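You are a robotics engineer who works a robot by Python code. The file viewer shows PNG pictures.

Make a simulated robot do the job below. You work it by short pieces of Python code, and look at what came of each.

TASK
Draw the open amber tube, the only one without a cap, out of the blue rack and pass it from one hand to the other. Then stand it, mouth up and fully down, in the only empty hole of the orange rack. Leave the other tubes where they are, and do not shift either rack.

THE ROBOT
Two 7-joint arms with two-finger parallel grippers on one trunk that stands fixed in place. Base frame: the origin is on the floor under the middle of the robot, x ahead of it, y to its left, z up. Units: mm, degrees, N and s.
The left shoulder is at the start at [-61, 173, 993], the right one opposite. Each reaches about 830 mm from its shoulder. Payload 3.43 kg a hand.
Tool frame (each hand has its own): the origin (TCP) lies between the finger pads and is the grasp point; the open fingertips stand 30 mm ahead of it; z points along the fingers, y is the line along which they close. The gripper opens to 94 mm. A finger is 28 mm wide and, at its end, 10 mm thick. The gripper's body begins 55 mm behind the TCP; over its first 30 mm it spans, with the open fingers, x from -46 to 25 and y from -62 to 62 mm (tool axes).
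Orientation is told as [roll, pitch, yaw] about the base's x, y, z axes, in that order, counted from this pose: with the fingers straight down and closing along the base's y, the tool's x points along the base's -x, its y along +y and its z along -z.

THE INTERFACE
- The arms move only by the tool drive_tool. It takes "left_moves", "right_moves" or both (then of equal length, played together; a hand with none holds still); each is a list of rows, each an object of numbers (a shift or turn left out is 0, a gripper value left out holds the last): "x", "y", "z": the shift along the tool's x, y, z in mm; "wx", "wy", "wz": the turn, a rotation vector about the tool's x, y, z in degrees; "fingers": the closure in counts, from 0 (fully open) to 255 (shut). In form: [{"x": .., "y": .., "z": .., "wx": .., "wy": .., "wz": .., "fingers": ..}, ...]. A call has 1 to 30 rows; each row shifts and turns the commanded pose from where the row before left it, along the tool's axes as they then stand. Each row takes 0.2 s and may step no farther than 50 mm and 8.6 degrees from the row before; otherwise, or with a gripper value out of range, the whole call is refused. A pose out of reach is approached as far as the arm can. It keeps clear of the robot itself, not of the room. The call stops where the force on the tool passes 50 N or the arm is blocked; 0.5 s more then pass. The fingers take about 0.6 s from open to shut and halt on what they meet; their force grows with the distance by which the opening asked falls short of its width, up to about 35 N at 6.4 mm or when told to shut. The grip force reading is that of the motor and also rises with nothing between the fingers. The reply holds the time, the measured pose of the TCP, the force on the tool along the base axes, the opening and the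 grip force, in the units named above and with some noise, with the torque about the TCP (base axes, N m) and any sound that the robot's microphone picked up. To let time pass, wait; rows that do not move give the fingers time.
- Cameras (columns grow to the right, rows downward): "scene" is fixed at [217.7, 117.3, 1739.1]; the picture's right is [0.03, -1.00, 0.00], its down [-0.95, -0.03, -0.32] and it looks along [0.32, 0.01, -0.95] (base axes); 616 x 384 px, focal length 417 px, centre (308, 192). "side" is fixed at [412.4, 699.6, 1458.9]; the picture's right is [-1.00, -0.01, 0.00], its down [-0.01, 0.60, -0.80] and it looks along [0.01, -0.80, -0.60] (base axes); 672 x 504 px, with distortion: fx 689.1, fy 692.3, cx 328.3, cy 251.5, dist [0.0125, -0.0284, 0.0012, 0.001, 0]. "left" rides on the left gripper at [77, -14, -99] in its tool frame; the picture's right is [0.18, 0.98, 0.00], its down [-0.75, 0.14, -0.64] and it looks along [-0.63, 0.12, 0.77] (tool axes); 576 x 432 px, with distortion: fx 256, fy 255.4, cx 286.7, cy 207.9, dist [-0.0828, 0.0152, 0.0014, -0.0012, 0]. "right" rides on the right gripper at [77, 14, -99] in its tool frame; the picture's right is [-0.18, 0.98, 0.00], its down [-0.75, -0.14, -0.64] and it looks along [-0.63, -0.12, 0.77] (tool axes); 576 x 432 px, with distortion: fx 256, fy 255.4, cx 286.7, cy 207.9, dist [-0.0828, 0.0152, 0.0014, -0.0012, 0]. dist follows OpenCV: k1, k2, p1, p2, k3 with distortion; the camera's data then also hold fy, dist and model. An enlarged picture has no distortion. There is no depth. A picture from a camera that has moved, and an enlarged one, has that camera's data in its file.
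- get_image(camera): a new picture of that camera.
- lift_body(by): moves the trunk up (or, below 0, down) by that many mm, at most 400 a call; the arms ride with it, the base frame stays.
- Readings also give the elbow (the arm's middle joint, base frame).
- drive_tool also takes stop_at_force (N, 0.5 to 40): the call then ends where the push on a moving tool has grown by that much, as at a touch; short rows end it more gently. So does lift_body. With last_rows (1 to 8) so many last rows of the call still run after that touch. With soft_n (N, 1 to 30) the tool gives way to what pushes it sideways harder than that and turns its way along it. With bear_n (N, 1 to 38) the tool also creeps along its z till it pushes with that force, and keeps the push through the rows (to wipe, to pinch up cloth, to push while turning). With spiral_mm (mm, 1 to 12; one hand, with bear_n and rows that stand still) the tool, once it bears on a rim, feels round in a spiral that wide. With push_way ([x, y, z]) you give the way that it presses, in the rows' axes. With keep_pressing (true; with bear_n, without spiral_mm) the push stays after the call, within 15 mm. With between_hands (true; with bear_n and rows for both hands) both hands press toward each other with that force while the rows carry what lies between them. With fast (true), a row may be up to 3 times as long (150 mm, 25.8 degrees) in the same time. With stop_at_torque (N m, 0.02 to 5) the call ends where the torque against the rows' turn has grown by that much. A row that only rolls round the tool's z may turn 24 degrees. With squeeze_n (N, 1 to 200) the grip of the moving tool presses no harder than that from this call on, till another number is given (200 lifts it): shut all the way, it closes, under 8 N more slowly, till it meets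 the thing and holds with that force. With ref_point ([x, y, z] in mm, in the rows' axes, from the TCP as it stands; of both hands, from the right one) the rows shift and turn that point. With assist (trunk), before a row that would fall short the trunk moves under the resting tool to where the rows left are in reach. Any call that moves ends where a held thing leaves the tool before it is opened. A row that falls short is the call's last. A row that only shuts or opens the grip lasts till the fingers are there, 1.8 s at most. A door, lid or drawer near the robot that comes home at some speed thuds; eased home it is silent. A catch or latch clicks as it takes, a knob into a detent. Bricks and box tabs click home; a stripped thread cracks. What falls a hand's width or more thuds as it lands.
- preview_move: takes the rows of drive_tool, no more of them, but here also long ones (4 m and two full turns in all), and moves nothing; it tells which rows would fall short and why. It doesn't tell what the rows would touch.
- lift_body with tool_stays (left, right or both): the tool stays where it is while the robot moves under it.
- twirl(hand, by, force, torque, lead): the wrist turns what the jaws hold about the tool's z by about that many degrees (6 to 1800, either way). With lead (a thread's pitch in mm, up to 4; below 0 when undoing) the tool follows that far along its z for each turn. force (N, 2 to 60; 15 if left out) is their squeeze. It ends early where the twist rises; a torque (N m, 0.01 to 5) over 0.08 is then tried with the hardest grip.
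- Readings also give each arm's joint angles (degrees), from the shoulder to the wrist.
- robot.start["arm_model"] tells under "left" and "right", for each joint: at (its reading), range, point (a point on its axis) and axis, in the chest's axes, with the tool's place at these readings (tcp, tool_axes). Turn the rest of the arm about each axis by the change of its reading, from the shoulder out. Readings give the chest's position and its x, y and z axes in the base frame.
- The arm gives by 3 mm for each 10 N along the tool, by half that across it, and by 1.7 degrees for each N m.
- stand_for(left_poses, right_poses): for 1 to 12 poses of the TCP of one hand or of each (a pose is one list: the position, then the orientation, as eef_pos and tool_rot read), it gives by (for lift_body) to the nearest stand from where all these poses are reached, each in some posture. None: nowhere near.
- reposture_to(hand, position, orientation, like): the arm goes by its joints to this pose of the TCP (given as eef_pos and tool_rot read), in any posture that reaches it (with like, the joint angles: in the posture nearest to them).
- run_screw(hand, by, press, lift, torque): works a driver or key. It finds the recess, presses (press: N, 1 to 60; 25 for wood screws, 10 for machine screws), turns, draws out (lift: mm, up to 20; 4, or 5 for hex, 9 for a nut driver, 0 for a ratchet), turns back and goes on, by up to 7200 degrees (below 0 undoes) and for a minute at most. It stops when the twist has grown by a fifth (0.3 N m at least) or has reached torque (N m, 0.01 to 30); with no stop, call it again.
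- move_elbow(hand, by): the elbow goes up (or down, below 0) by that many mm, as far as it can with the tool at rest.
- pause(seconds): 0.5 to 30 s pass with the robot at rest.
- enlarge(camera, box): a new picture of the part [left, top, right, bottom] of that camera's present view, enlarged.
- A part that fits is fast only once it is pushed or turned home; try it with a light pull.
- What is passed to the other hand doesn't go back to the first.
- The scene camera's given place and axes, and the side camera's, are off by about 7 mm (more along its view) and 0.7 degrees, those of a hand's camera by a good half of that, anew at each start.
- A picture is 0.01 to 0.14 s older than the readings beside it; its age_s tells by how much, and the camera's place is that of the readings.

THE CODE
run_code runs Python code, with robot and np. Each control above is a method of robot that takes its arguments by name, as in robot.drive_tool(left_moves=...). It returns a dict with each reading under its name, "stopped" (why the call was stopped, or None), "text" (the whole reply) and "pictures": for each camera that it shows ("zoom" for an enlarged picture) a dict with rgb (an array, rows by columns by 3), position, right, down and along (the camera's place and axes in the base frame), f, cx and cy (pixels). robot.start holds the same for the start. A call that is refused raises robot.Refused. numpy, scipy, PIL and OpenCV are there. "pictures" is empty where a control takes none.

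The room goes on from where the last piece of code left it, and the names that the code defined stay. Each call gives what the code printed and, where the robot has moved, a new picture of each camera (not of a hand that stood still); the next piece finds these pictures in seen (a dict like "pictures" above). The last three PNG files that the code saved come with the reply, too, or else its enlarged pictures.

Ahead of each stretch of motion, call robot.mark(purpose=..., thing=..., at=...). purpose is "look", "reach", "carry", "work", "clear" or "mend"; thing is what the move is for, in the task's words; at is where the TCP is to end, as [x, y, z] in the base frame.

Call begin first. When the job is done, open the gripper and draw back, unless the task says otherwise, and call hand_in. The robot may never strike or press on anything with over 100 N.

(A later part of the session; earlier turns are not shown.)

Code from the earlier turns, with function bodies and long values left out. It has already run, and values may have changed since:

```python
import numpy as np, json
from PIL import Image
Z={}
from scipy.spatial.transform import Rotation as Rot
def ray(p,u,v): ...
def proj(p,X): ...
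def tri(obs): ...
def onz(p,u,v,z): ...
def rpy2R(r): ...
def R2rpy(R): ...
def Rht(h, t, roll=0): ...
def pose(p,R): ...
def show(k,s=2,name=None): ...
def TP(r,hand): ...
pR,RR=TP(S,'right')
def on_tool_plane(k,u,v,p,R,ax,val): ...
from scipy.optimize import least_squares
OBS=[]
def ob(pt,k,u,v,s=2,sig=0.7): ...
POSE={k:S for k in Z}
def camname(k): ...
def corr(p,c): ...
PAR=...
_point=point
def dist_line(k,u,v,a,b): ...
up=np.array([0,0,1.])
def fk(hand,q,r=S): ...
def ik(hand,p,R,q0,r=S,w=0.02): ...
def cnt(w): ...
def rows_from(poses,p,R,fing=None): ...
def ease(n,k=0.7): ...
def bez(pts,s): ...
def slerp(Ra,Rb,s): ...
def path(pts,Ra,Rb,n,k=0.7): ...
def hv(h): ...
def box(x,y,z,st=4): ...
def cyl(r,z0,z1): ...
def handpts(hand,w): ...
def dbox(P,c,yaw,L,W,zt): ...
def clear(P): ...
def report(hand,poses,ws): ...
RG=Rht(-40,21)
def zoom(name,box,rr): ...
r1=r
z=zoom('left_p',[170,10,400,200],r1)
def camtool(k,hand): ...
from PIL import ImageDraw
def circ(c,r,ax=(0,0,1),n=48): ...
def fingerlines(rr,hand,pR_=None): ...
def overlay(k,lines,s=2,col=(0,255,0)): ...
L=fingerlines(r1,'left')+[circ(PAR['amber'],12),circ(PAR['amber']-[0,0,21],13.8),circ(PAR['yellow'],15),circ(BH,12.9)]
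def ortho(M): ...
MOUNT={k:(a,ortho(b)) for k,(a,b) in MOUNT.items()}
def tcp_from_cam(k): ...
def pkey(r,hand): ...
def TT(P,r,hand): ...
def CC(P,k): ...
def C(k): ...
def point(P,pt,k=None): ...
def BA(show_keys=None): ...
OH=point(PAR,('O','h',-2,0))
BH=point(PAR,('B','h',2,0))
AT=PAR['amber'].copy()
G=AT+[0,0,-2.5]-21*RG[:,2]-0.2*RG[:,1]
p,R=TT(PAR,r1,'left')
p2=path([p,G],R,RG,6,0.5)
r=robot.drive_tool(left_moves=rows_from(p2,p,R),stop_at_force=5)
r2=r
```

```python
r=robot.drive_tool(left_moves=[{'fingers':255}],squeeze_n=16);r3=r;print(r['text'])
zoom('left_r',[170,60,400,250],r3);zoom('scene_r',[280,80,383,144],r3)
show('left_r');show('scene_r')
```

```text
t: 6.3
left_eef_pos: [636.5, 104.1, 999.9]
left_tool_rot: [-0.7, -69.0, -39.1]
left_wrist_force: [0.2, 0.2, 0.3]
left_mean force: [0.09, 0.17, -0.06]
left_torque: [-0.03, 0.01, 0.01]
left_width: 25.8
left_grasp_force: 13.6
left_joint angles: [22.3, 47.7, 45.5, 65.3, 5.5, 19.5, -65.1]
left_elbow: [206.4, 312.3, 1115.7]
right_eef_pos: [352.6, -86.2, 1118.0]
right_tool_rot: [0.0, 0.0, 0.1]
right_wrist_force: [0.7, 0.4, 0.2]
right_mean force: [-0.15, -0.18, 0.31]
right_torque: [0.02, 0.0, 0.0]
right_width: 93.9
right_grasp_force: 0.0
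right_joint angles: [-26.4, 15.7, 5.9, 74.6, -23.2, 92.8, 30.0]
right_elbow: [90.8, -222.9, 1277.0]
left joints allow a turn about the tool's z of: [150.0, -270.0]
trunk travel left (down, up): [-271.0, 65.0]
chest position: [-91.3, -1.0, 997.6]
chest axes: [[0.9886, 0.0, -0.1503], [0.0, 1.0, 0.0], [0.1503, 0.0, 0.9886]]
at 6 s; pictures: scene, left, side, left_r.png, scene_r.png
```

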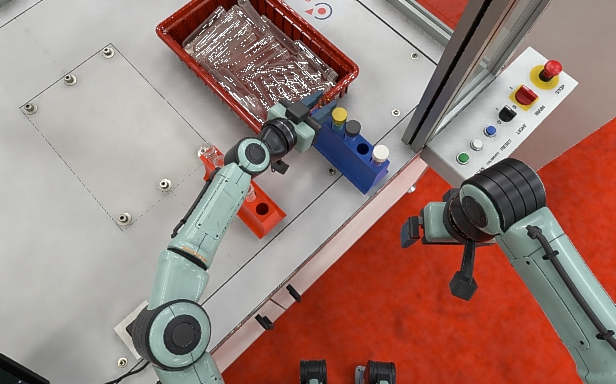

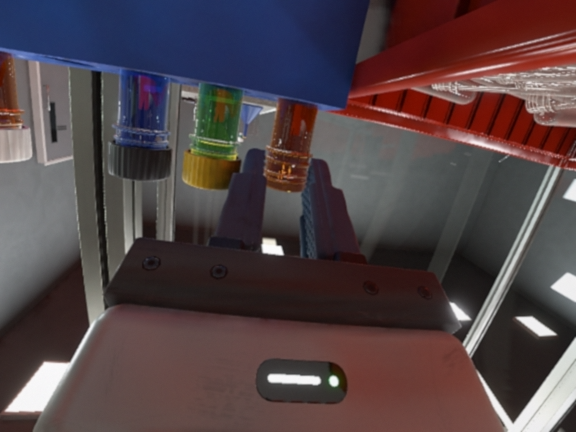

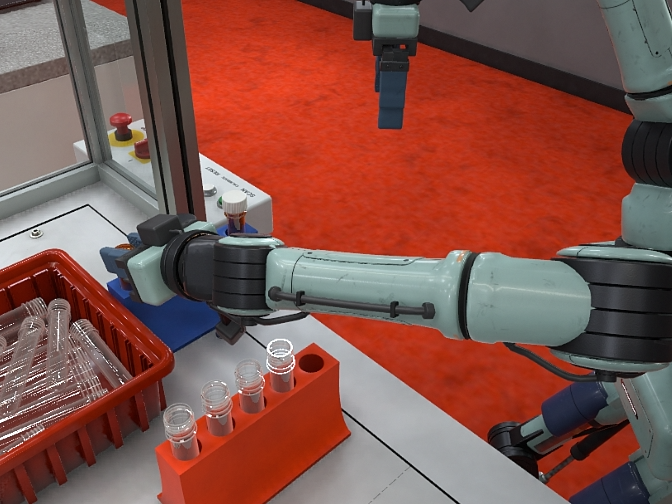

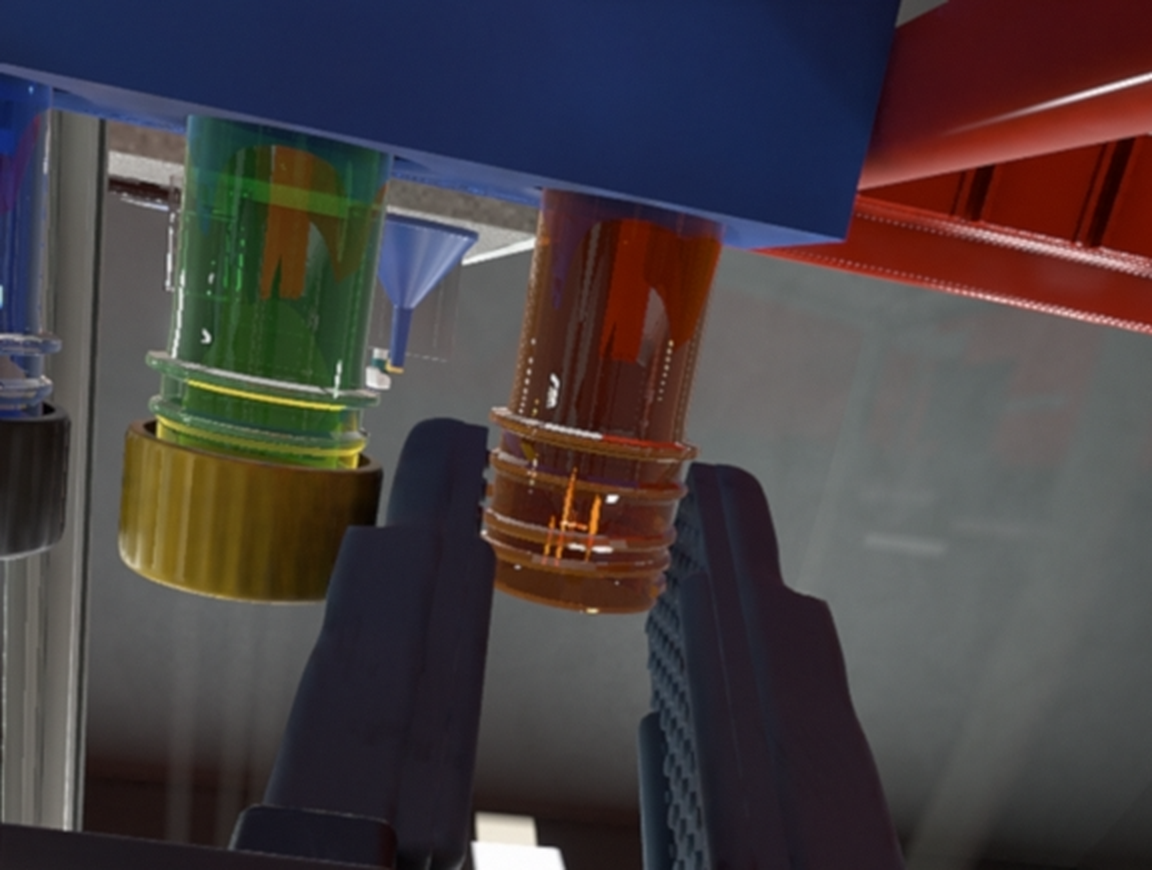

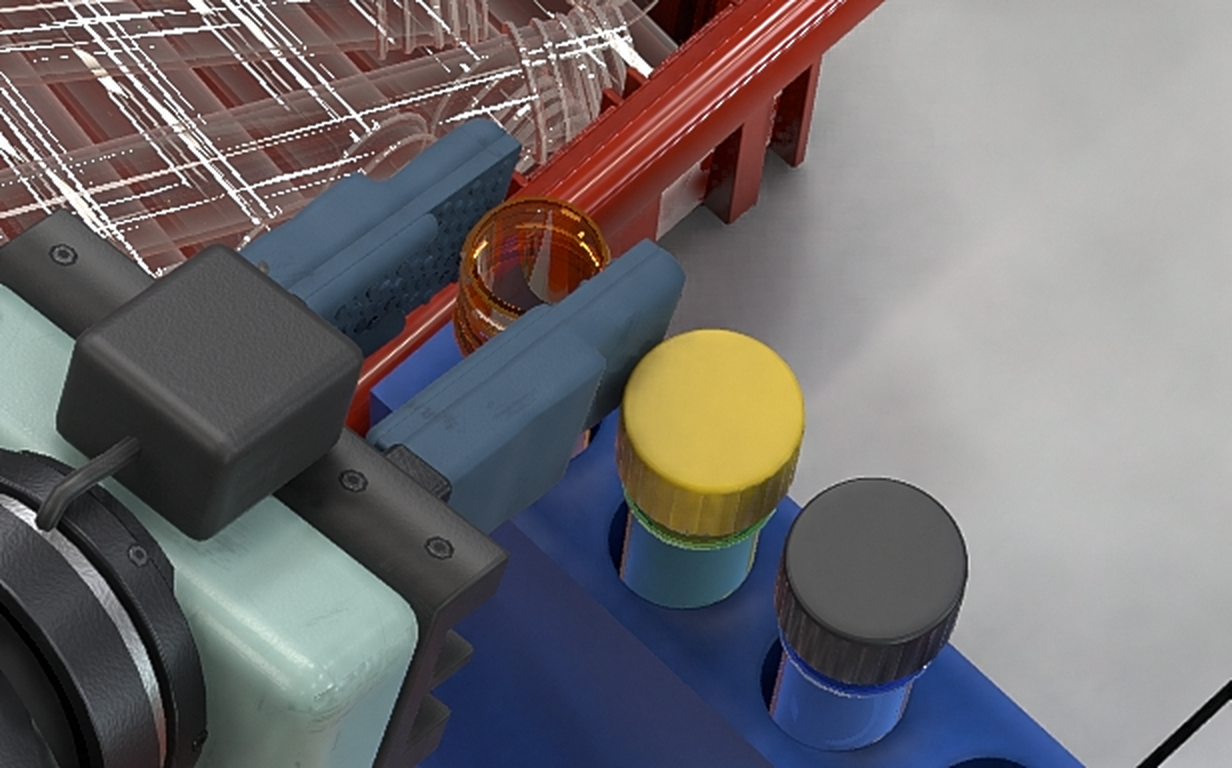

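```python
UP=G+[0,0,118]-0.9*RG[:,1]
p3=[(G+[0,0,118*s]-0.9*RG[:,1]*min(1,s*5),RG) for s in ease(11,0.85)]
robot.mark(purpose='carry',thing='open amber tube',at=[float(v) for v in UP])
r=robot.drive_tool(left_moves=rows_from(p3,G,RG));r4=r;print(r['text']);print(UP)
zoom('side_u',[50,120,290,300],r4);zoom('scene_u',[285,88,388,152],r4);zoom('left_u',[170,10,400,200],r4)
show('side_u');show('scene_u');show('left_u')
```

```text
t: 9.0
left_eef_pos: [635.1, 103.8, 1116.8]
left_tool_rot: [-0.8, -69.0, -39.1]
left_wrist_force: [-0.5, 0.2, 0.1]
left_torque: [-0.01, 0.02, 0.0]
left_width: 25.6
left_grasp_force: 17.1
left_joint angles: [12.0, 39.8, 37.0, 52.7, 3.4, 33.0, -52.1]
left_elbow: [193.9, 276.6, 1162.3]
right_eef_pos: [352.6, -86.1, 1118.0]
right_tool_rot: [0.0, 0.0, 0.1]
right_wrist_force: [0.8, -0.4, 0.2]
right_torque: [0.01, 0.02, -0.02]
right_width: 93.9
right_grasp_force: 0.0
right_joint angles: [-26.4, 15.7, 5.9, 74.6, -23.2, 92.8, 30.0]
right_elbow: [90.8, -222.9, 1277.0]
left joints allow a turn about the tool's z of: [140.0, -250.0]
trunk travel left (down, up): [-271.0, 65.0]
chest position: [-91.3, -1.0, 997.6]
chest axes: [[0.9886, 0.0, -0.1503], [0.0, 1.0, 0.0], [0.1503, 0.0, 0.9886]]
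[ 635.6  104.  1119.3]
at 9 s; pictures: scene, left, side, side_u.png, scene_u.png, left_u.png
```

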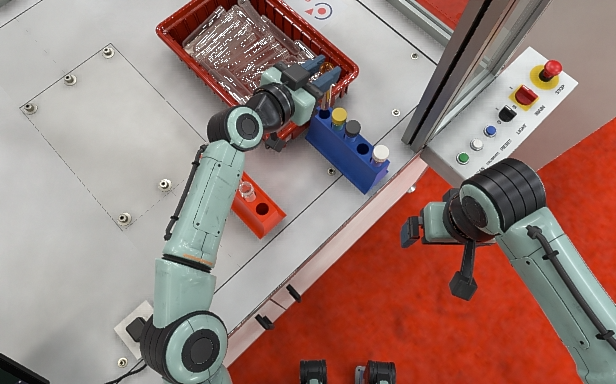

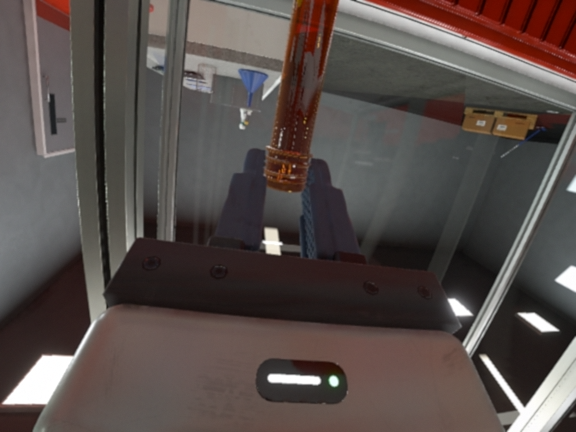

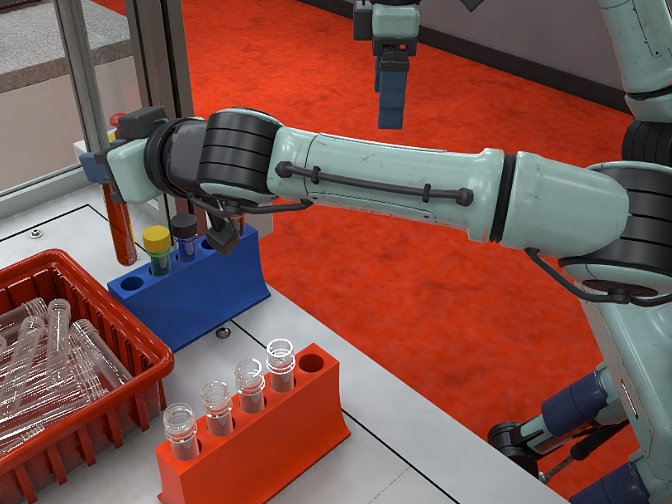

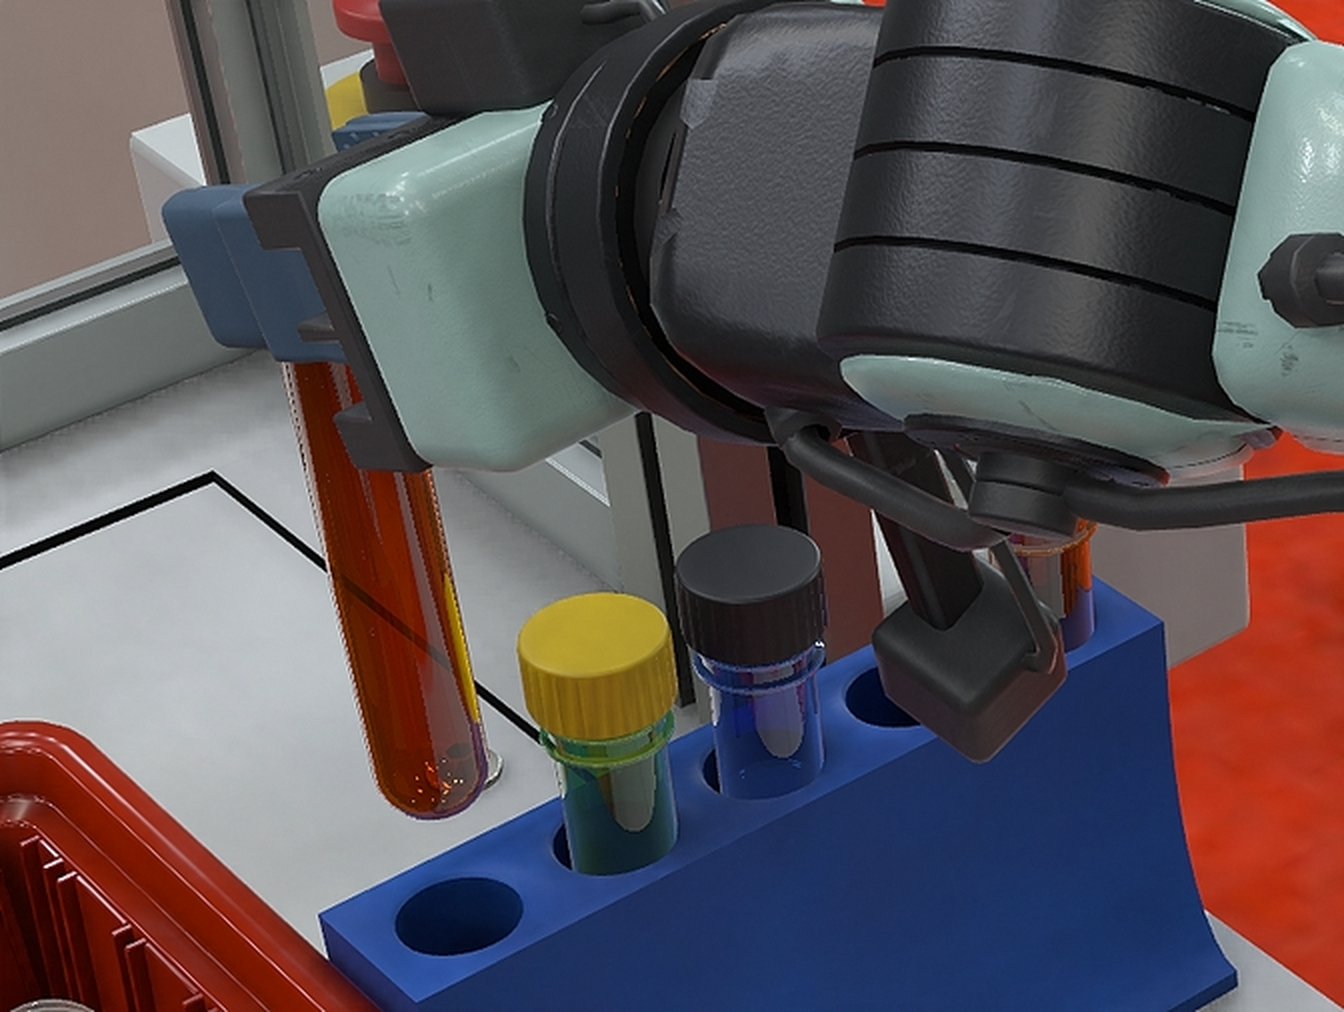

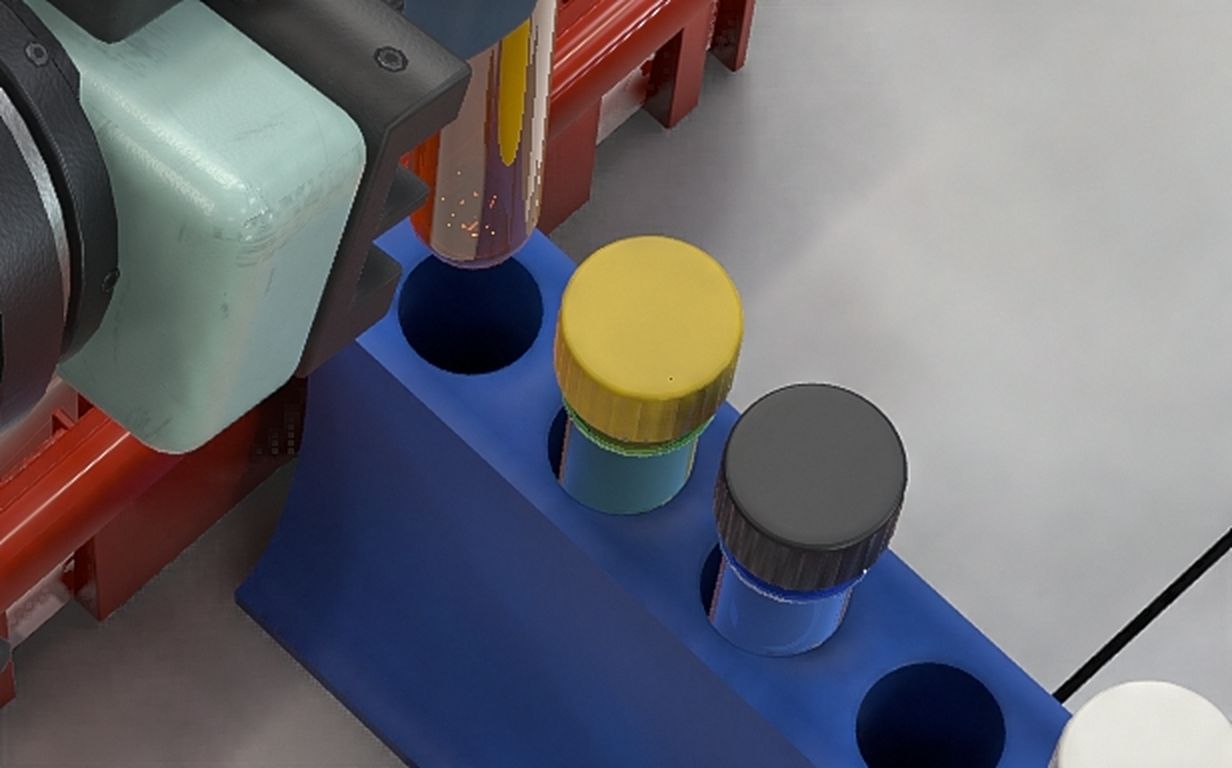

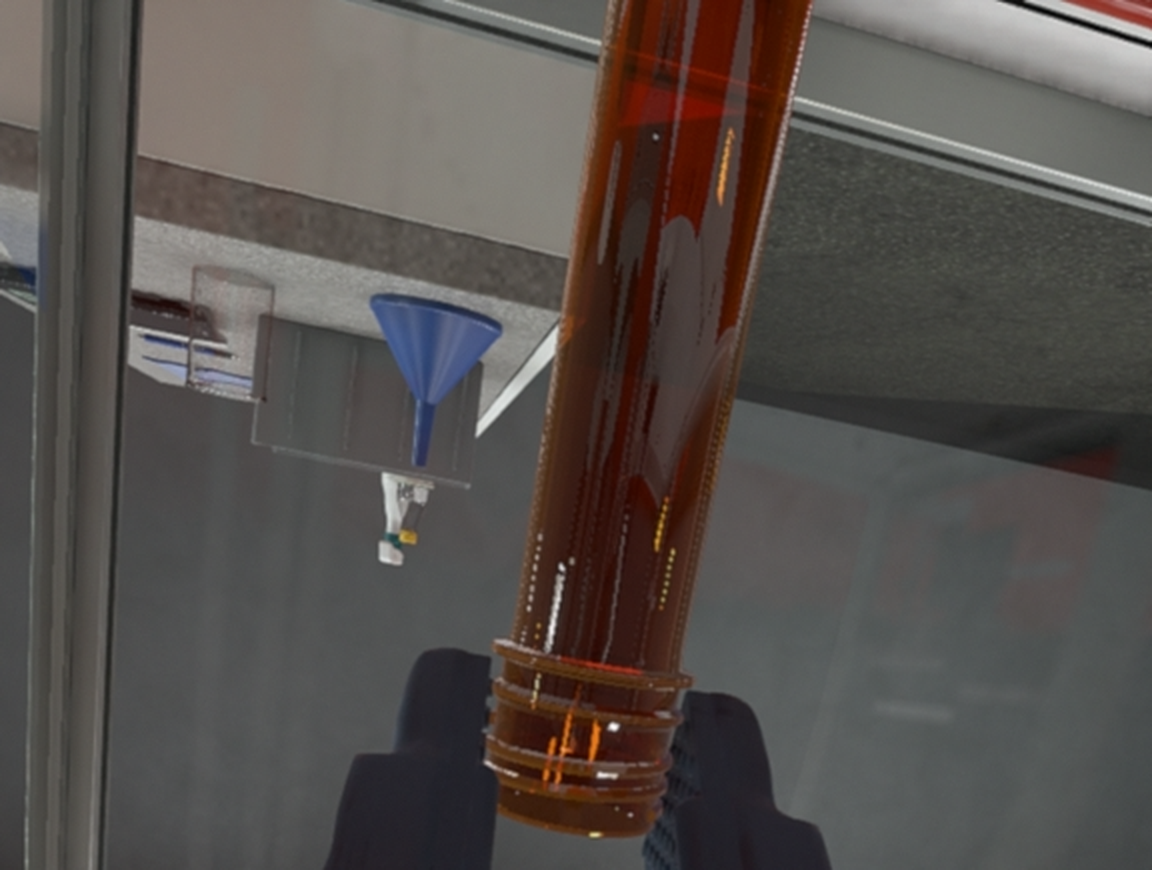

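```python
tip,e=tri([(C('side_u'),430.5/2,763/2),(C('scene_u'),476/2,205/2)]);print(tip,e,BH)
print('hole now',tri([(C('side_u'),459.5/2,916/2),(C('scene_u'),470.5/2,311/2)]))
print([dist_line('side_u',u,v,BH,BH+up) for u,v in[(284,365),(325,560),(369,750),(432,470),(459,600),(484,730)]])
print([dist_line('scene_u',u,v,BH,BH+up) for u,v in[(556,10),(541,190),(413,190)]])
HT=np.array([432,140,1124.])
RLH=Rht(-48,21);LH=HT+[0,0,-3]-21*RLH[:,2]
RRH=Rht(56,6);RH=HT+[0,0,-38.5]-20*RRH[:,2];RPRE=RH-38*hv(56)
n=17
pl=path([UP,UP-70*hv(-40)+[0,0,12],LH+[60,0,4],LH],RG,RLH,n)
pr=path([pR,[345,0,1105],RPRE-25*hv(56),RPRE],RR,RRH,n)
report('left',pl,26);report('right',pr,94)
TL=np.array([[r_*np.cos(a),r_*np.sin(a),-d] for r_ in[11.3] for a in np.linspace(0,6.28,12) for d in np.arange(0,143,5)])
top_tool=RG.T@(AT-G)
print([round(min(clear((TL@RG+top_tool)@R.T+p).values()),1) for p,R in pl])
from scipy.spatial import cKDTree
def hh(pl_,wl,pr_,wr):
    a=handpts('left',wl);b=handpts('right',wr);o={}
    for ka in a:
        T=cKDTree(a[ka]@pl_[1].T+pl_[0])
        for kb in b:
            d=T.query(b[kb]@pr_[1].T+pr_[0])[0].min()
            if d<70:o[ka,kb]=round(float(d),1)
    return o
fw=np.r_[np.linspace(90,42,12),[42]*5]
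for i in range(6,n): print(i,hh(pl[i],26,pr[i],fw[i]))
print(hh(pl[-1],26,(RH,RRH),42),hh(pl[-1],26,(RH,RRH),22))
ql=np.array(r4['left_joint angles'])
for p,R in pl: ql,e=ik('left',p,R,ql)
print(ql,fk('left',ql)[2][3])
rl=rows_from(pl+[pl[-1]]*2,UP,RG);rr_=rows_from(pr+path([RPRE,RH],RRH,RRH,2),pR,RR)
print(max(np.linalg.norm([r['wx'],r['wy'],r['wz']]) for r in rr_))
print(robot.preview_move(left_moves=rl,right_moves=rr_)['text'])
```

```text
[648.6  91.6 987.4] [0.5 0.5] [650.1  91.2 948.8]
hole now (array([649.8,  91.3, 947.4]), array([0.1, 0.1]))
[(np.float64(-9.94), np.float64(1082.9)), (np.float64(-10.42), np.float64(1039.2)), (np.float64(-10.16), np.float64(993.3)), (np.float64(12.36), np.float64(1055.0)), (np.float64(12.53), np.float64(1024.5)), (np.float64(12.33), np.float64(992.7))]
[(np.float64(10.25), np.float64(1046.8)), (np.float64(10.44), np.float64(990.6)), (np.float64(-11.28), np.float64(988.1))]
{}
{}
[np.float64(15.1), np.float64(15.7), np.float64(17.3), np.float64(22.1), np.float64(29.8), np.float64(40.7), np.float64(54.6), np.float64(64.6), np.float64(74.1), np.float64(84.2), np.float64(73.1), np.float64(62.5), np.float64(54.3), np.float64(49.6), np.float64(47.2), np.float64(46.3), np.float64(46.3)]
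6 {}
7 {}
8 {}
9 {}
10 {('body', 'fing'): 60.8}
11 {('fing', 'fing'): 60.3, ('body', 'fing'): 53.7}
12 {('fing', 'fing'): 43.6, ('body', 'fing'): 52.1}
13 {('fing', 'fing'): 30.8, ('body', 'fing'): 54.6}
14 {('fing', 'fing'): 22.4, ('body', 'fing'): 56.6}
15 {('fing', 'fing'): 18.0, ('body', 'fing'): 59.3}
16 {('fing', 'fing'): 14.5, ('body', 'fing'): 61.6}
{('fing', 'fing'): 9.7, ('fing', 'body'): 47.3, ('body', 'fing'): 53.2, ('body', 'body'): 49.4} {('fing', 'fing'): 5.9, ('fing', 'body'): 47.3, ('body', 'fing'): 62.0, ('body', 'body'): 49.4}
[ 97.   16.2 105.9 106.5  35.6  30.7 -83.6] [   1.7  358.7 1251. ]
7.771037639852223
every row is in reach
at 9 s; pictures: scene, side
```

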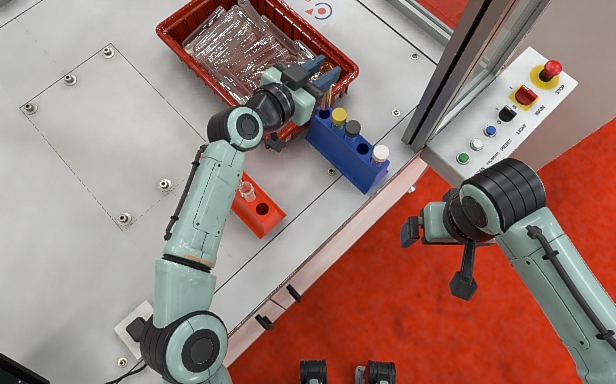

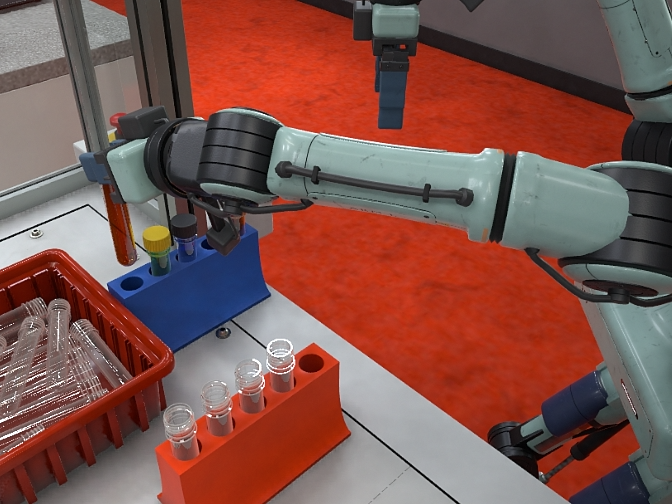

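```python
RPRE=RH-46*hv(56)
q0=np.array(r4['right_joint angles'])
off=pR-fk('right',q0)[0]
for seed in ([-26,25,6,115,-60,-30,30],[-15,28,25,115,-50,-25,10]):
    qf,e=ik('right',RPRE-off,RRH,np.array(seed,float));print('final',qf,e,fk('right',qf)[2][3])
    prj=[(fk('right',q0+s*(qf-q0))[0]+off,ortho(fk('right',q0+s*(qf-q0))[1])) for s in ease(19,0.6)]
    prj[-1]=(RPRE,RRH)
    q=q0.copy()
    for p,R in prj+path([RPRE,RH],RRH,RRH,2)+path([RH,OH+[0,0,125]-20*RRH[:,2]],RRH,RRH,3)+path([OH+[0,0,125]-20*RRH[:,2],OH+[0,0,17]-20*RRH[:,2]],RRH,RRH,3):
        q,e=ik('right',p-off,R,q,w=0.3);print(p,q,round(e,2))
    report('right',prj,94)
    print(max(np.linalg.norm([r['wx'],r['wy'],r['wz']]) for r in rows_from(prj,pR,RR)))
```

```text
final [-22.6  13.7   1.1 119.9 -53.5 -36.1  18.6] 0.004596774366921184 [  84.5 -238.3 1275.5]
[ 361.   -83.6 1112.4] [-26.2  15.7   5.9  75.7 -24.   89.5  29.7] 0.13
[ 372.1  -80.  1105.5] [-26.   15.6   5.9  77.3 -25.1  85.1  29.4] 0.18
[ 385.2  -75.4 1097.8] [-25.6  15.5   5.9  79.2 -26.5  79.6  28.9] 0.22
[ 399.7  -69.7 1089.9] [-25.3  15.4   5.9  81.4 -28.   73.3  28.4] 0.26
[ 414.7  -62.9 1082.5] [-24.8  15.3   5.9  83.9 -29.8  66.2  27.8] 0.29
[ 429.3  -54.7 1076. ] [-24.4  15.2   5.9  86.6 -31.7  58.5  27.2] 0.32
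[ 442.6  -44.9 1070.7] [-23.9  15.1   5.9  89.5 -33.8  50.4  26.6] 0.34
[ 453.8  -33.6 1066.9] [-23.3  15.    5.9  92.5 -36.   41.9  25.9] 0.36
[ 462.   -20.8 1064.6] [-22.8  14.8   5.9  95.6 -38.3  33.2  25.3] 0.37
[ 466.7   -6.9 1063.7] [-22.4  14.7   5.8  98.7 -40.6  24.4  24.7] 0.39
[ 467.6    7.6 1064.1] [-22.1  14.5   5.4 101.8 -43.   15.7  24.3] 0.44
[ 464.7   22.3 1065.6] [-22.2  14.4   4.6 104.7 -45.1   7.1  23.7] 0.56
[ 458.3   36.3 1067.9] [-22.6  14.2   3.6 107.6 -46.2  -1.2  22.2] 0.66
[ 449.1   49.1 1071. ] [-22.3  14.1   3.4 110.4 -46.9  -9.   20.4] 0.41
[ 437.9   60.3 1074.5] [-21.5  14.    3.8 112.9 -48.2 -16.   19.3] 0.26
[ 425.9   69.5 1078.2] [-20.7  13.9   4.3 115.2 -49.8 -22.2  18.7] 0.23
[ 414.1   76.7 1081.8] [-20.   13.8   4.7 117.1 -51.2 -27.6  18.3] 0.19
[ 403.5   81.9 1085. ] [-19.4  13.8   5.  118.7 -52.4 -32.   17.9] 0.15
[ 395.2   85.4 1087.6] [-19.   13.7   5.2 119.9 -53.2 -35.3  17.6] 0.11
[ 408.   104.4 1087.6] [-20.6  17.1   5.6 116.  -51.3 -33.7  16.5] 0.18
[ 420.9  123.5 1087.6] [-22.2  20.5   5.9 111.9 -49.8 -32.1  15.7] 0.17
[ 422.3  143.7 1084.3] [-24.7  23.    5.6 110.1 -45.8 -31.4  12.6] 0.4
[ 424.4  175.2 1079.2] [-28.7  26.9   4.7 106.9 -40.1 -30.6   8.4] 0.57
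[ 425.8  195.4 1075.9] [-31.3  29.6   3.9 104.6 -36.6 -30.2   6. ] 0.34
[ 425.8  195.4 1045.5] [-30.8  32.5   2.7 106.1 -35.2 -34.6   3.4] 0.29
[425.8 195.4 998.3] [-29.5  37.7   1.2 107.5 -34.2 -41.2   0.1] 0.34
[425.8 195.4 967.9] [-28.6  41.4   0.5 107.8 -33.9 -45.1  -1.8] 0.19
{('fing', 'white'): (38.4, 11)}
6.915661212060637
final [ -5.5  14.5  20.5 119.9 -51.8 -32.5  13.7] 0.0024372882249485486 [  92.4 -256.8 1266.4]
[ 360.7  -83.5 1112.2] [-26.1  15.7   5.9  75.7 -23.8  89.6  29.5] 0.13
[ 371.3  -79.8 1104.8] [-25.8  15.6   5.9  77.3 -24.7  85.2  28.8] 0.18
[ 383.8  -75.  1096.6] [-25.3  15.6   6.   79.2 -25.7  79.8  28. ] 0.22
[ 397.6  -69.  1088. ] [-24.8  15.5   6.1  81.4 -26.9  73.5  27.1] 0.25
[ 411.9  -61.8 1079.8] [-24.2  15.4   6.2  83.9 -28.3  66.5  26. ] 0.29
[ 425.7  -53.2 1072.4] [-23.6  15.3   6.3  86.6 -29.6  58.9  24.8] 0.31
[ 438.4  -43.  1066.3] [-22.9  15.2   6.5  89.5 -31.1  50.8  23.5] 0.33
[ 449.   -31.4 1061.7] [-22.1  15.1   6.7  92.5 -32.5  42.4  22.1] 0.34
[ 456.8  -18.5 1058.7] [-21.3  15.    7.1  95.6 -33.8  33.8  20.5] 0.35
[ 461.3   -4.6 1057.5] [-20.3  14.8   7.6  98.7 -34.9  25.1  18.6] 0.35
[ 462.2    9.9 1057.8] [-19.   14.7   8.5 101.8 -35.7  16.6  16.4] 0.35
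[ 459.6   24.2 1059.6] [-16.8  14.6  10.5 104.8 -36.1   8.4  13.7] 0.51
[ 453.8   38.  1062.6] [-13.1  14.7  14.4 107.8 -37.5   0.8  11.9] 0.98
[ 445.3   50.5 1066.5] [ -9.2  14.8  18.4 110.6 -41.1  -6.2  12.3] 1.13
[ 435.    61.3 1071. ] [ -6.7  14.9  20.7 113.  -45.  -12.9  13.4] 0.7
[ 423.8   70.2 1075.7] [ -5.3  14.8  21.8 115.2 -47.6 -19.   13.7] 0.33
[ 412.8   77.1 1080.3] [ -4.4  14.8  22.4 117.1 -49.4 -24.3  13.5] 0.2
[ 403.    82.1 1084.4] [ -3.8  14.7  22.8 118.7 -50.6 -28.7  13.2] 0.15
[ 395.2   85.4 1087.6] [ -3.3  14.7  23.1 119.9 -51.5 -32.   12.9] 0.11
[ 408.   104.4 1087.6] [ -5.8  18.2  23.  116.  -49.1 -29.9  10.6] 0.3
[ 420.9  123.5 1087.6] [ -8.4  21.7  22.6 111.9 -46.9 -28.    8.6] 0.29
[ 422.3  143.7 1084.3] [-12.   24.2  21.3 110.1 -42.3 -27.5   4.6] 0.56
[ 424.4  175.2 1079.2] [-17.5  28.   18.8 106.9 -36.  -27.1  -0.6] 0.75
[ 425.8  195.4 1075.9] [-21.   30.5  17.2 104.6 -32.2 -27.   -3.6] 0.43
[ 425.8  195.4 1045.5] [-20.7  33.4  15.8 106.2 -31.6 -31.4  -5.8] 0.25
[425.8 195.4 998.3] [-19.7  38.5  14.  107.6 -31.8 -37.6  -8.7] 0.3
[425.8 195.4 967.9] [-18.9  42.2  13.  107.8 -32.3 -41.3 -10.3] 0.17
{('fing', 'white'): (34.5, 11)}
6.884782131629148
at 9 s; pictures: none, as the robot has not moved
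```

```python
qf,e=ik('right',RPRE-off,RRH,np.array([-24,25,10,115,-58,-30,26.]))
n=18
prj=[(fk('right',q0+s*(qf-q0))[0]+off+np.array([-12,0,12])*4*s*(1-s),ortho(fk('right',q0+s*(qf-q0))[1])) for s in ease(n,0.6)];prj[-1]=(RPRE,RRH)
pl=path([UP,UP-70*hv(-40)+[0,0,12],LH+[60,0,4],LH],RG,RLH,n)
fw=np.r_[np.linspace(90,42,13),[42]*5]
dt=[]
for i in range(n):
    T=cKDTree((TL@RG+top_tool)@pl[i][1].T+pl[i][0]);P=np.concatenate(list(handpts('right',fw[i]).values()))@prj[i][1].T+prj[i][0]
    dt.append((round(float(T.query(P)[0].min())),min(list(hh(pl[i],26,prj[i],fw[i]).values())+[99])))
print(dt)
rl=rows_from(pl,UP,RG);rr_=rows_from(prj,pR,RR,[cnt(w) for w in fw])
pv=robot.preview_move(left_moves=rl,right_moves=rr_)['text'];print(pv)
if pv.startswith('every row') and min(min(d) for d in dt)>15:
    robot.mark(purpose='carry',thing='open amber tube, to pass it to the other hand',at=[float(v) for v in LH])
    r=robot.drive_tool(left_moves=rl,right_moves=rr_);r5=r;print(r['text']);print(LH,R2rpy(RLH),RPRE,R2rpy(RRH))
```

```text
[(280, 99), (270, 99), (255, 99), (234, 99), (210, 99), (186, 99), (161, 99), (137, 99), (114, 99), (93, 99), (75, 99), (59, 56.2), (46, 42.9), (35, 31.8), (29, 24.5), (26, 19.7), (27, 18.8), (30, 19.4)]
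every row is in reach
t: 14.2
left_eef_pos: [421.6, 147.4, 1128.7]
left_tool_rot: [-0.8, -68.7, -47.5]
left_wrist_force: [-0.1, 0.5, 0.0]
left_torque: [0.0, 0.0, 0.01]
left_width: 25.6
left_grasp_force: 17.3
left_joint angles: [98.1, 14.5, 106.1, 106.6, 39.2, 31.6, -85.9]
left_elbow: [3.1, 353.2, 1255.0]
right_eef_pos: [394.3, 84.8, 1087.3]
right_tool_rot: [0.2, -83.9, 55.5]
right_wrist_force: [0.3, -0.4, -0.5]
right_torque: [-0.04, 0.02, 0.01]
right_width: 41.9
right_grasp_force: 0.0
right_joint angles: [-23.0, 13.5, 1.5, 120.5, -51.8, -35.7, 17.0]
right_elbow: [85.3, -236.7, 1274.9]
left joints allow a turn about the tool's z of: [170.0, -270.0]
right joints allow a turn about the tool's z of: [350.0, -200.0]
the left forearm leant on something, up to 33 N
trunk travel left (down, up): [-271.0, 65.0]
chest position: [-88.4, -2.7, 997.9]
chest axes: [[0.9883, 0.0004, -0.1527], [0.0, 1.0, 0.0028], [0.1527, -0.0027, 0.9883]]
hardest press of base, trunk or arm so far: 33 N
[ 418.9  154.6 1128.5] [ -0. -69. -48.] [ 395.2   85.4 1087.6] [ -0. -84.  56.]
at 14 s; hardest press of base, trunk or arm so far: 33 N; pictures: scene, right, left, side
```

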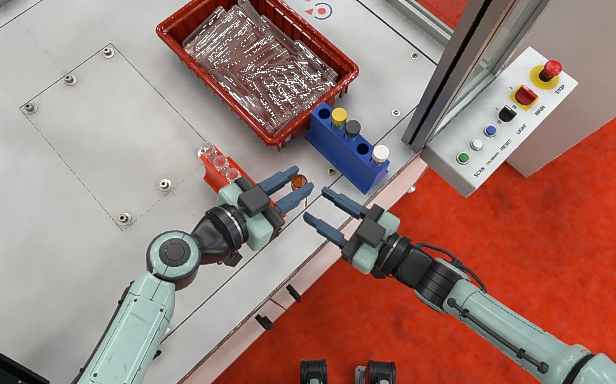

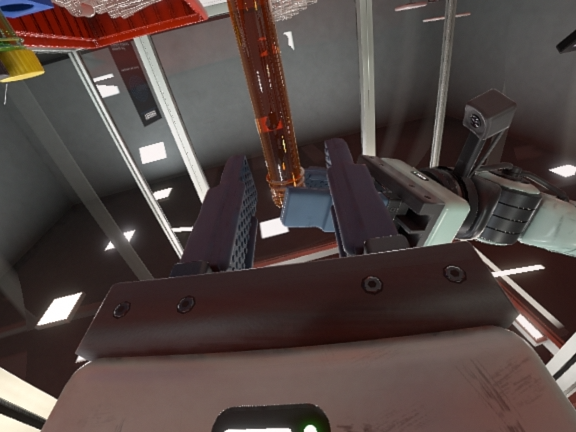

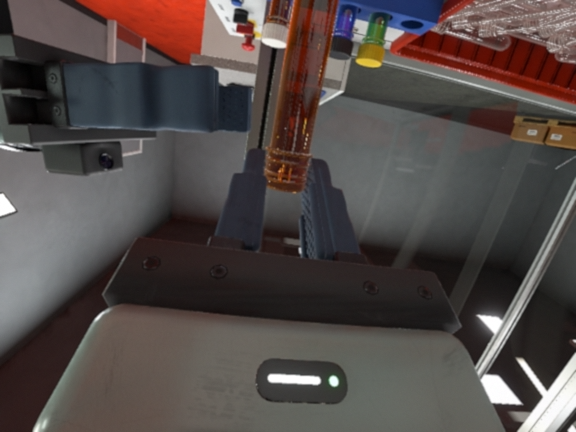

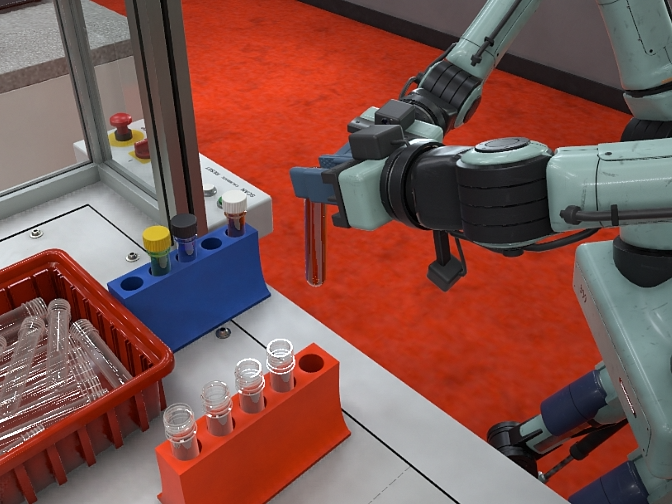

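```python
zoom('scene_e',[0,224,256,384],r5);zoom('right_e',[400,0,576,330],r5)
for k in seen: Z[k+'_5']=seen[k];POSE[k+'_5']=r5
print(fk('left',r5['left_joint angles'],r5)[2])
print(proj(C('scene_5'),fk('left',r5['left_joint angles'],r5)[2]))
show('scene_e');show('right_e');show('right_5')
```

```text
[[ -81.4  116.9  846.9]
 [ -58.7  170.7  993.8]
 [ -50.   225.1 1073.3]
 [   5.8  348.6 1257.3]
 [ 107.3  342.3 1258.5]
 [ 294.8  290.7 1202.7]
 [ 338.2  241.9 1177.4]]
[[305.  499.4]
 [268.5 519.1]
 [222.3 536.4]
 [ 59.5 554.5]
 [ 85.  434.9]
 [173.9 261. ]
 [218.6 233. ]]
at 14 s; hardest press of base, trunk or arm so far: 33 N; pictures: scene_e.png, right_e.png, right_5.png
```

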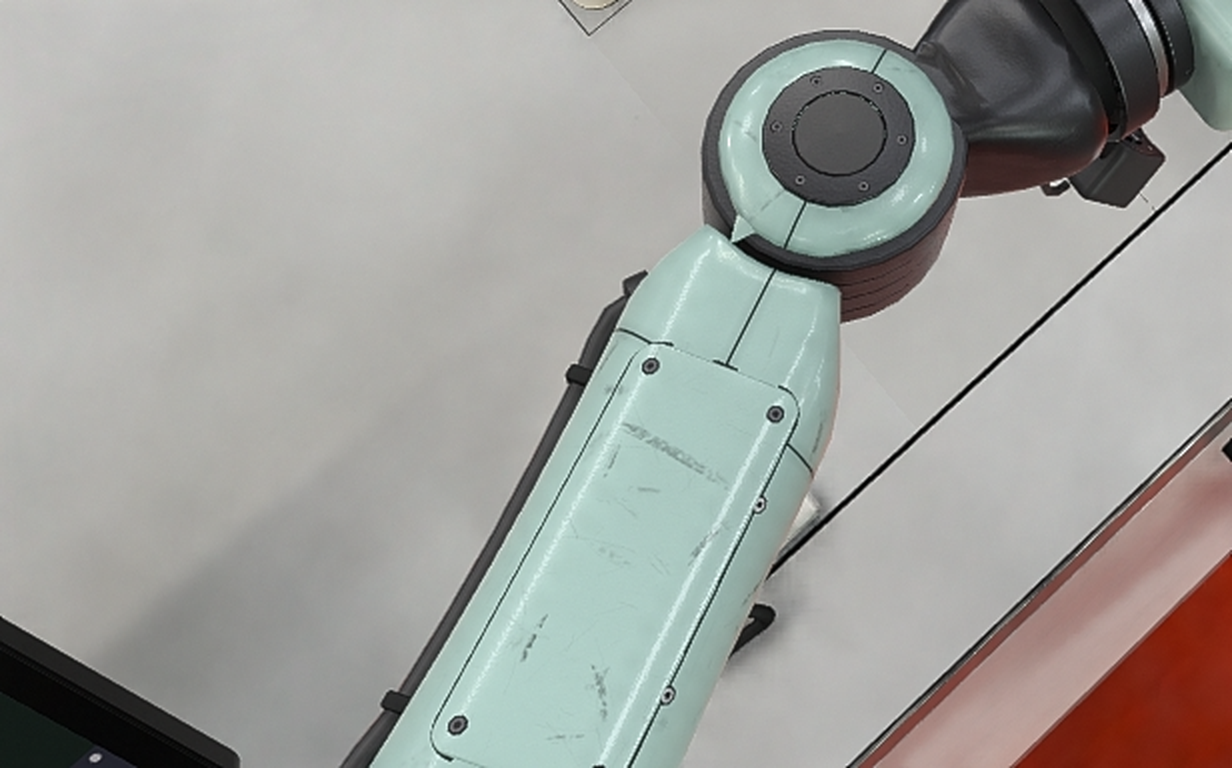

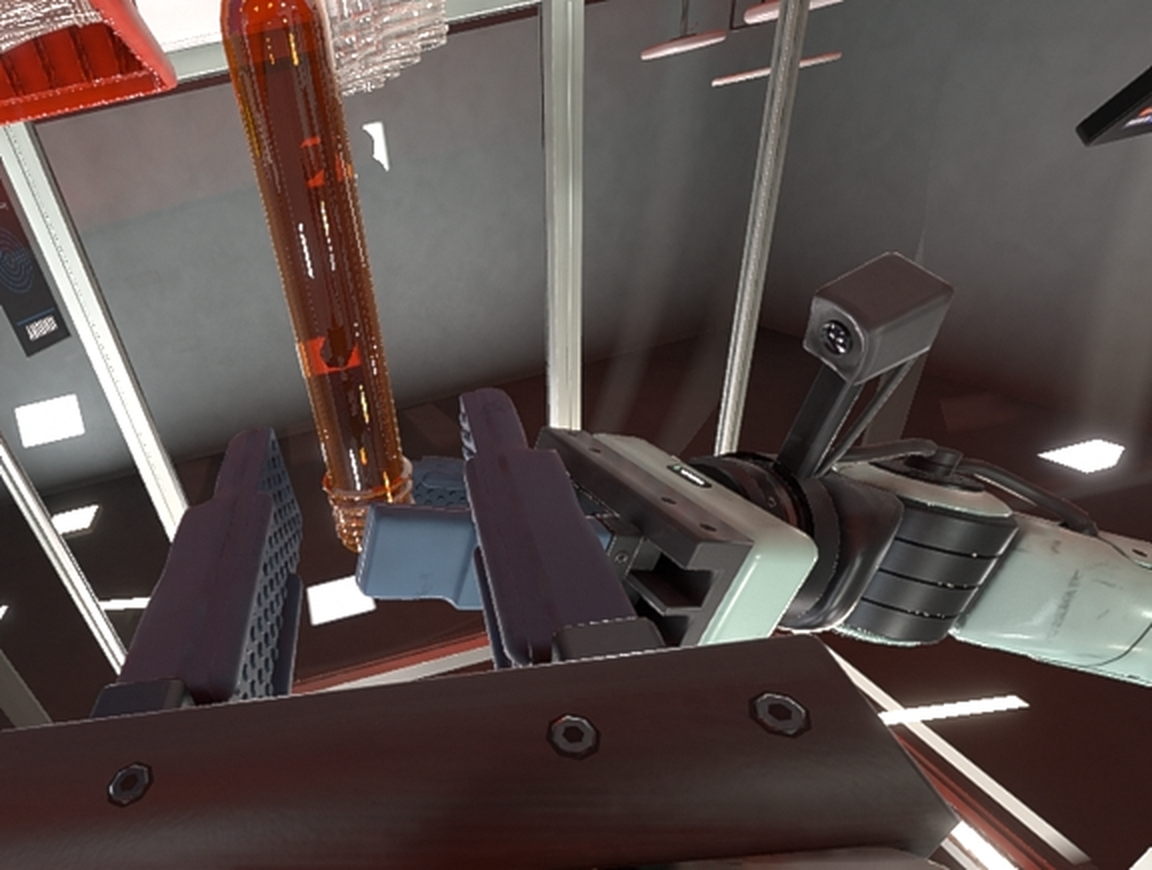

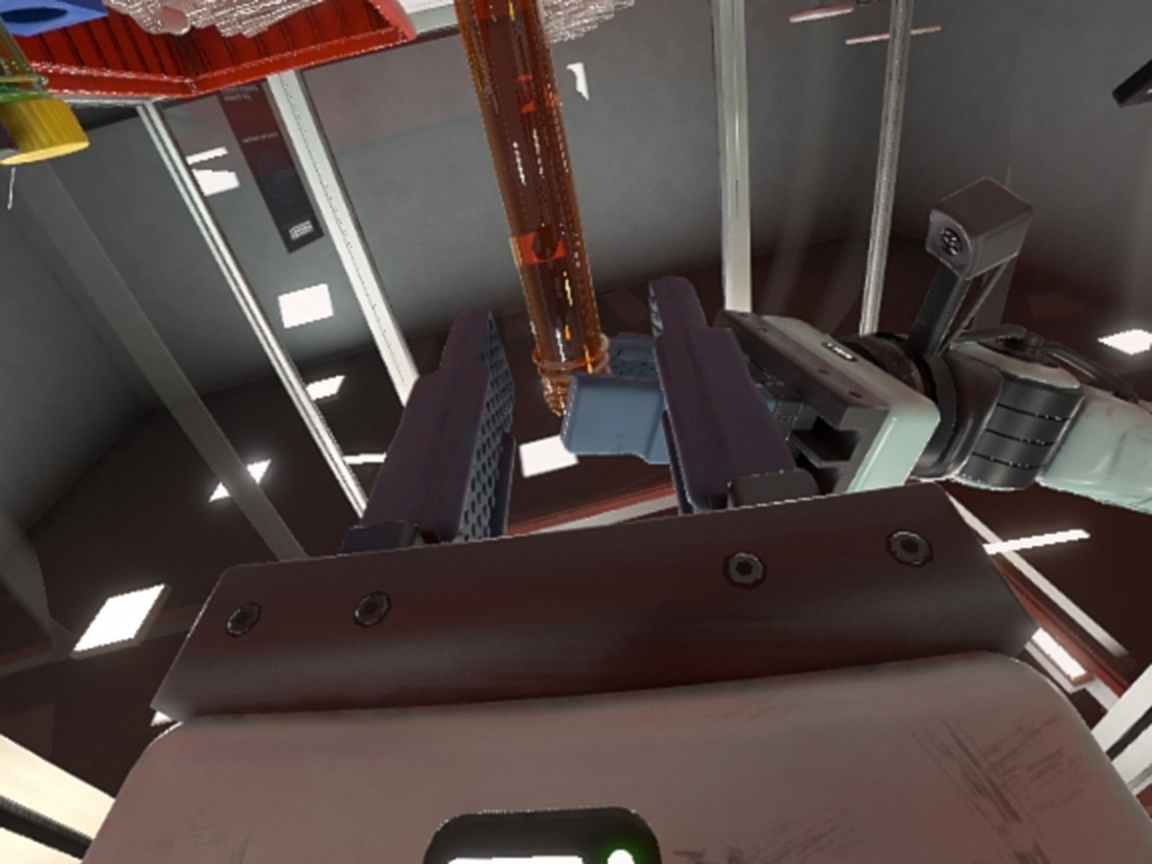

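```python
robot.mark(purpose='mend',thing='left forearm, off what it leans on',at=[float(v) for v in LH])
r=robot.move_elbow(hand='left',by=35);r6=r;print(r['text'])
```

```text
t: 15.5
left_eef_pos: [420.8, 152.9, 1129.2]
left_tool_rot: [-1.1, -69.3, -47.1]
left_wrist_force: [-0.5, -0.2, -0.4]
left_torque: [0.05, 0.03, 0.01]
left_width: 25.6
left_grasp_force: 17.3
left_joint angles: [112.0, 7.4, 113.3, 106.6, 53.1, 37.5, -96.0]
left_elbow: [0.8, 317.8, 1274.5]
right_eef_pos: [392.3, 85.9, 1089.0]
right_tool_rot: [-1.7, -83.9, 57.4]
right_wrist_force: [0.5, 1.0, -0.2]
right_torque: [0.02, 0.01, 0.0]
right_width: 41.9
right_grasp_force: 0.1
right_joint angles: [-23.0, 13.4, 1.5, 120.5, -51.9, -35.7, 17.1]
right_elbow: [80.7, -234.3, 1275.1]
the left forearm leant on something, up to 24 N
trunk travel left (down, up): [-271.0, 65.0]
chest position: [-89.9, -0.2, 999.2]
chest axes: [[0.9886, 0.0, -0.1506], [0.0, 1.0, 0.0001], [0.1506, -0.0001, 0.9886]]
hardest press of base, trunk or arm so far: 33 N
at 15 s; hardest press of base, trunk or arm so far: 33 N; pictures: scene, left, side
```

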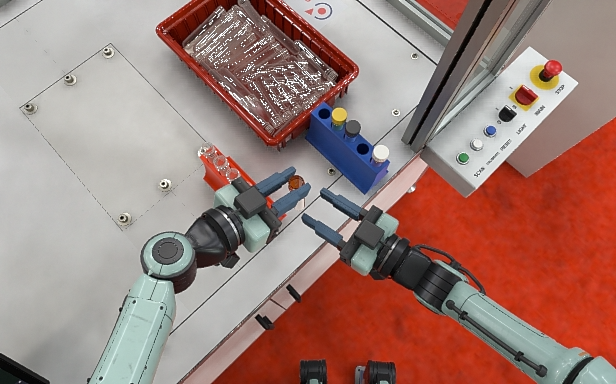

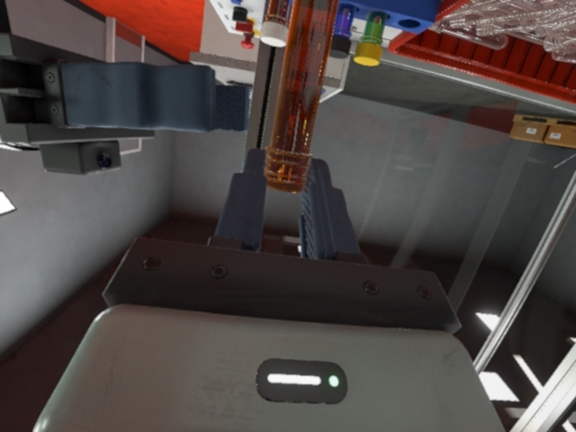

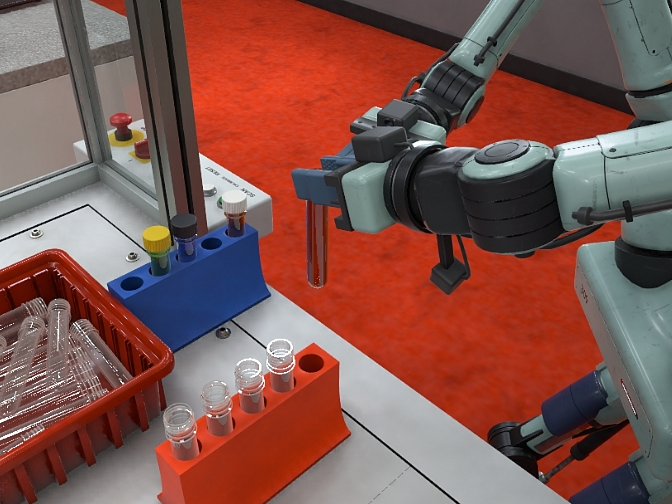

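```python
zoom('right_h',[170,40,410,240],r6);zoom('left_h',[150,30,390,210],r6);zoom('scene_h',[250,160,395,250],r6);zoom('side_hh',[250,120,490,300],r6)
show('right_h');show('left_h');show('scene_h')
```

```text
at 15 s; hardest press of base, trunk or arm so far: 33 N; pictures: right_h.png, left_h.png, scene_h.png
```

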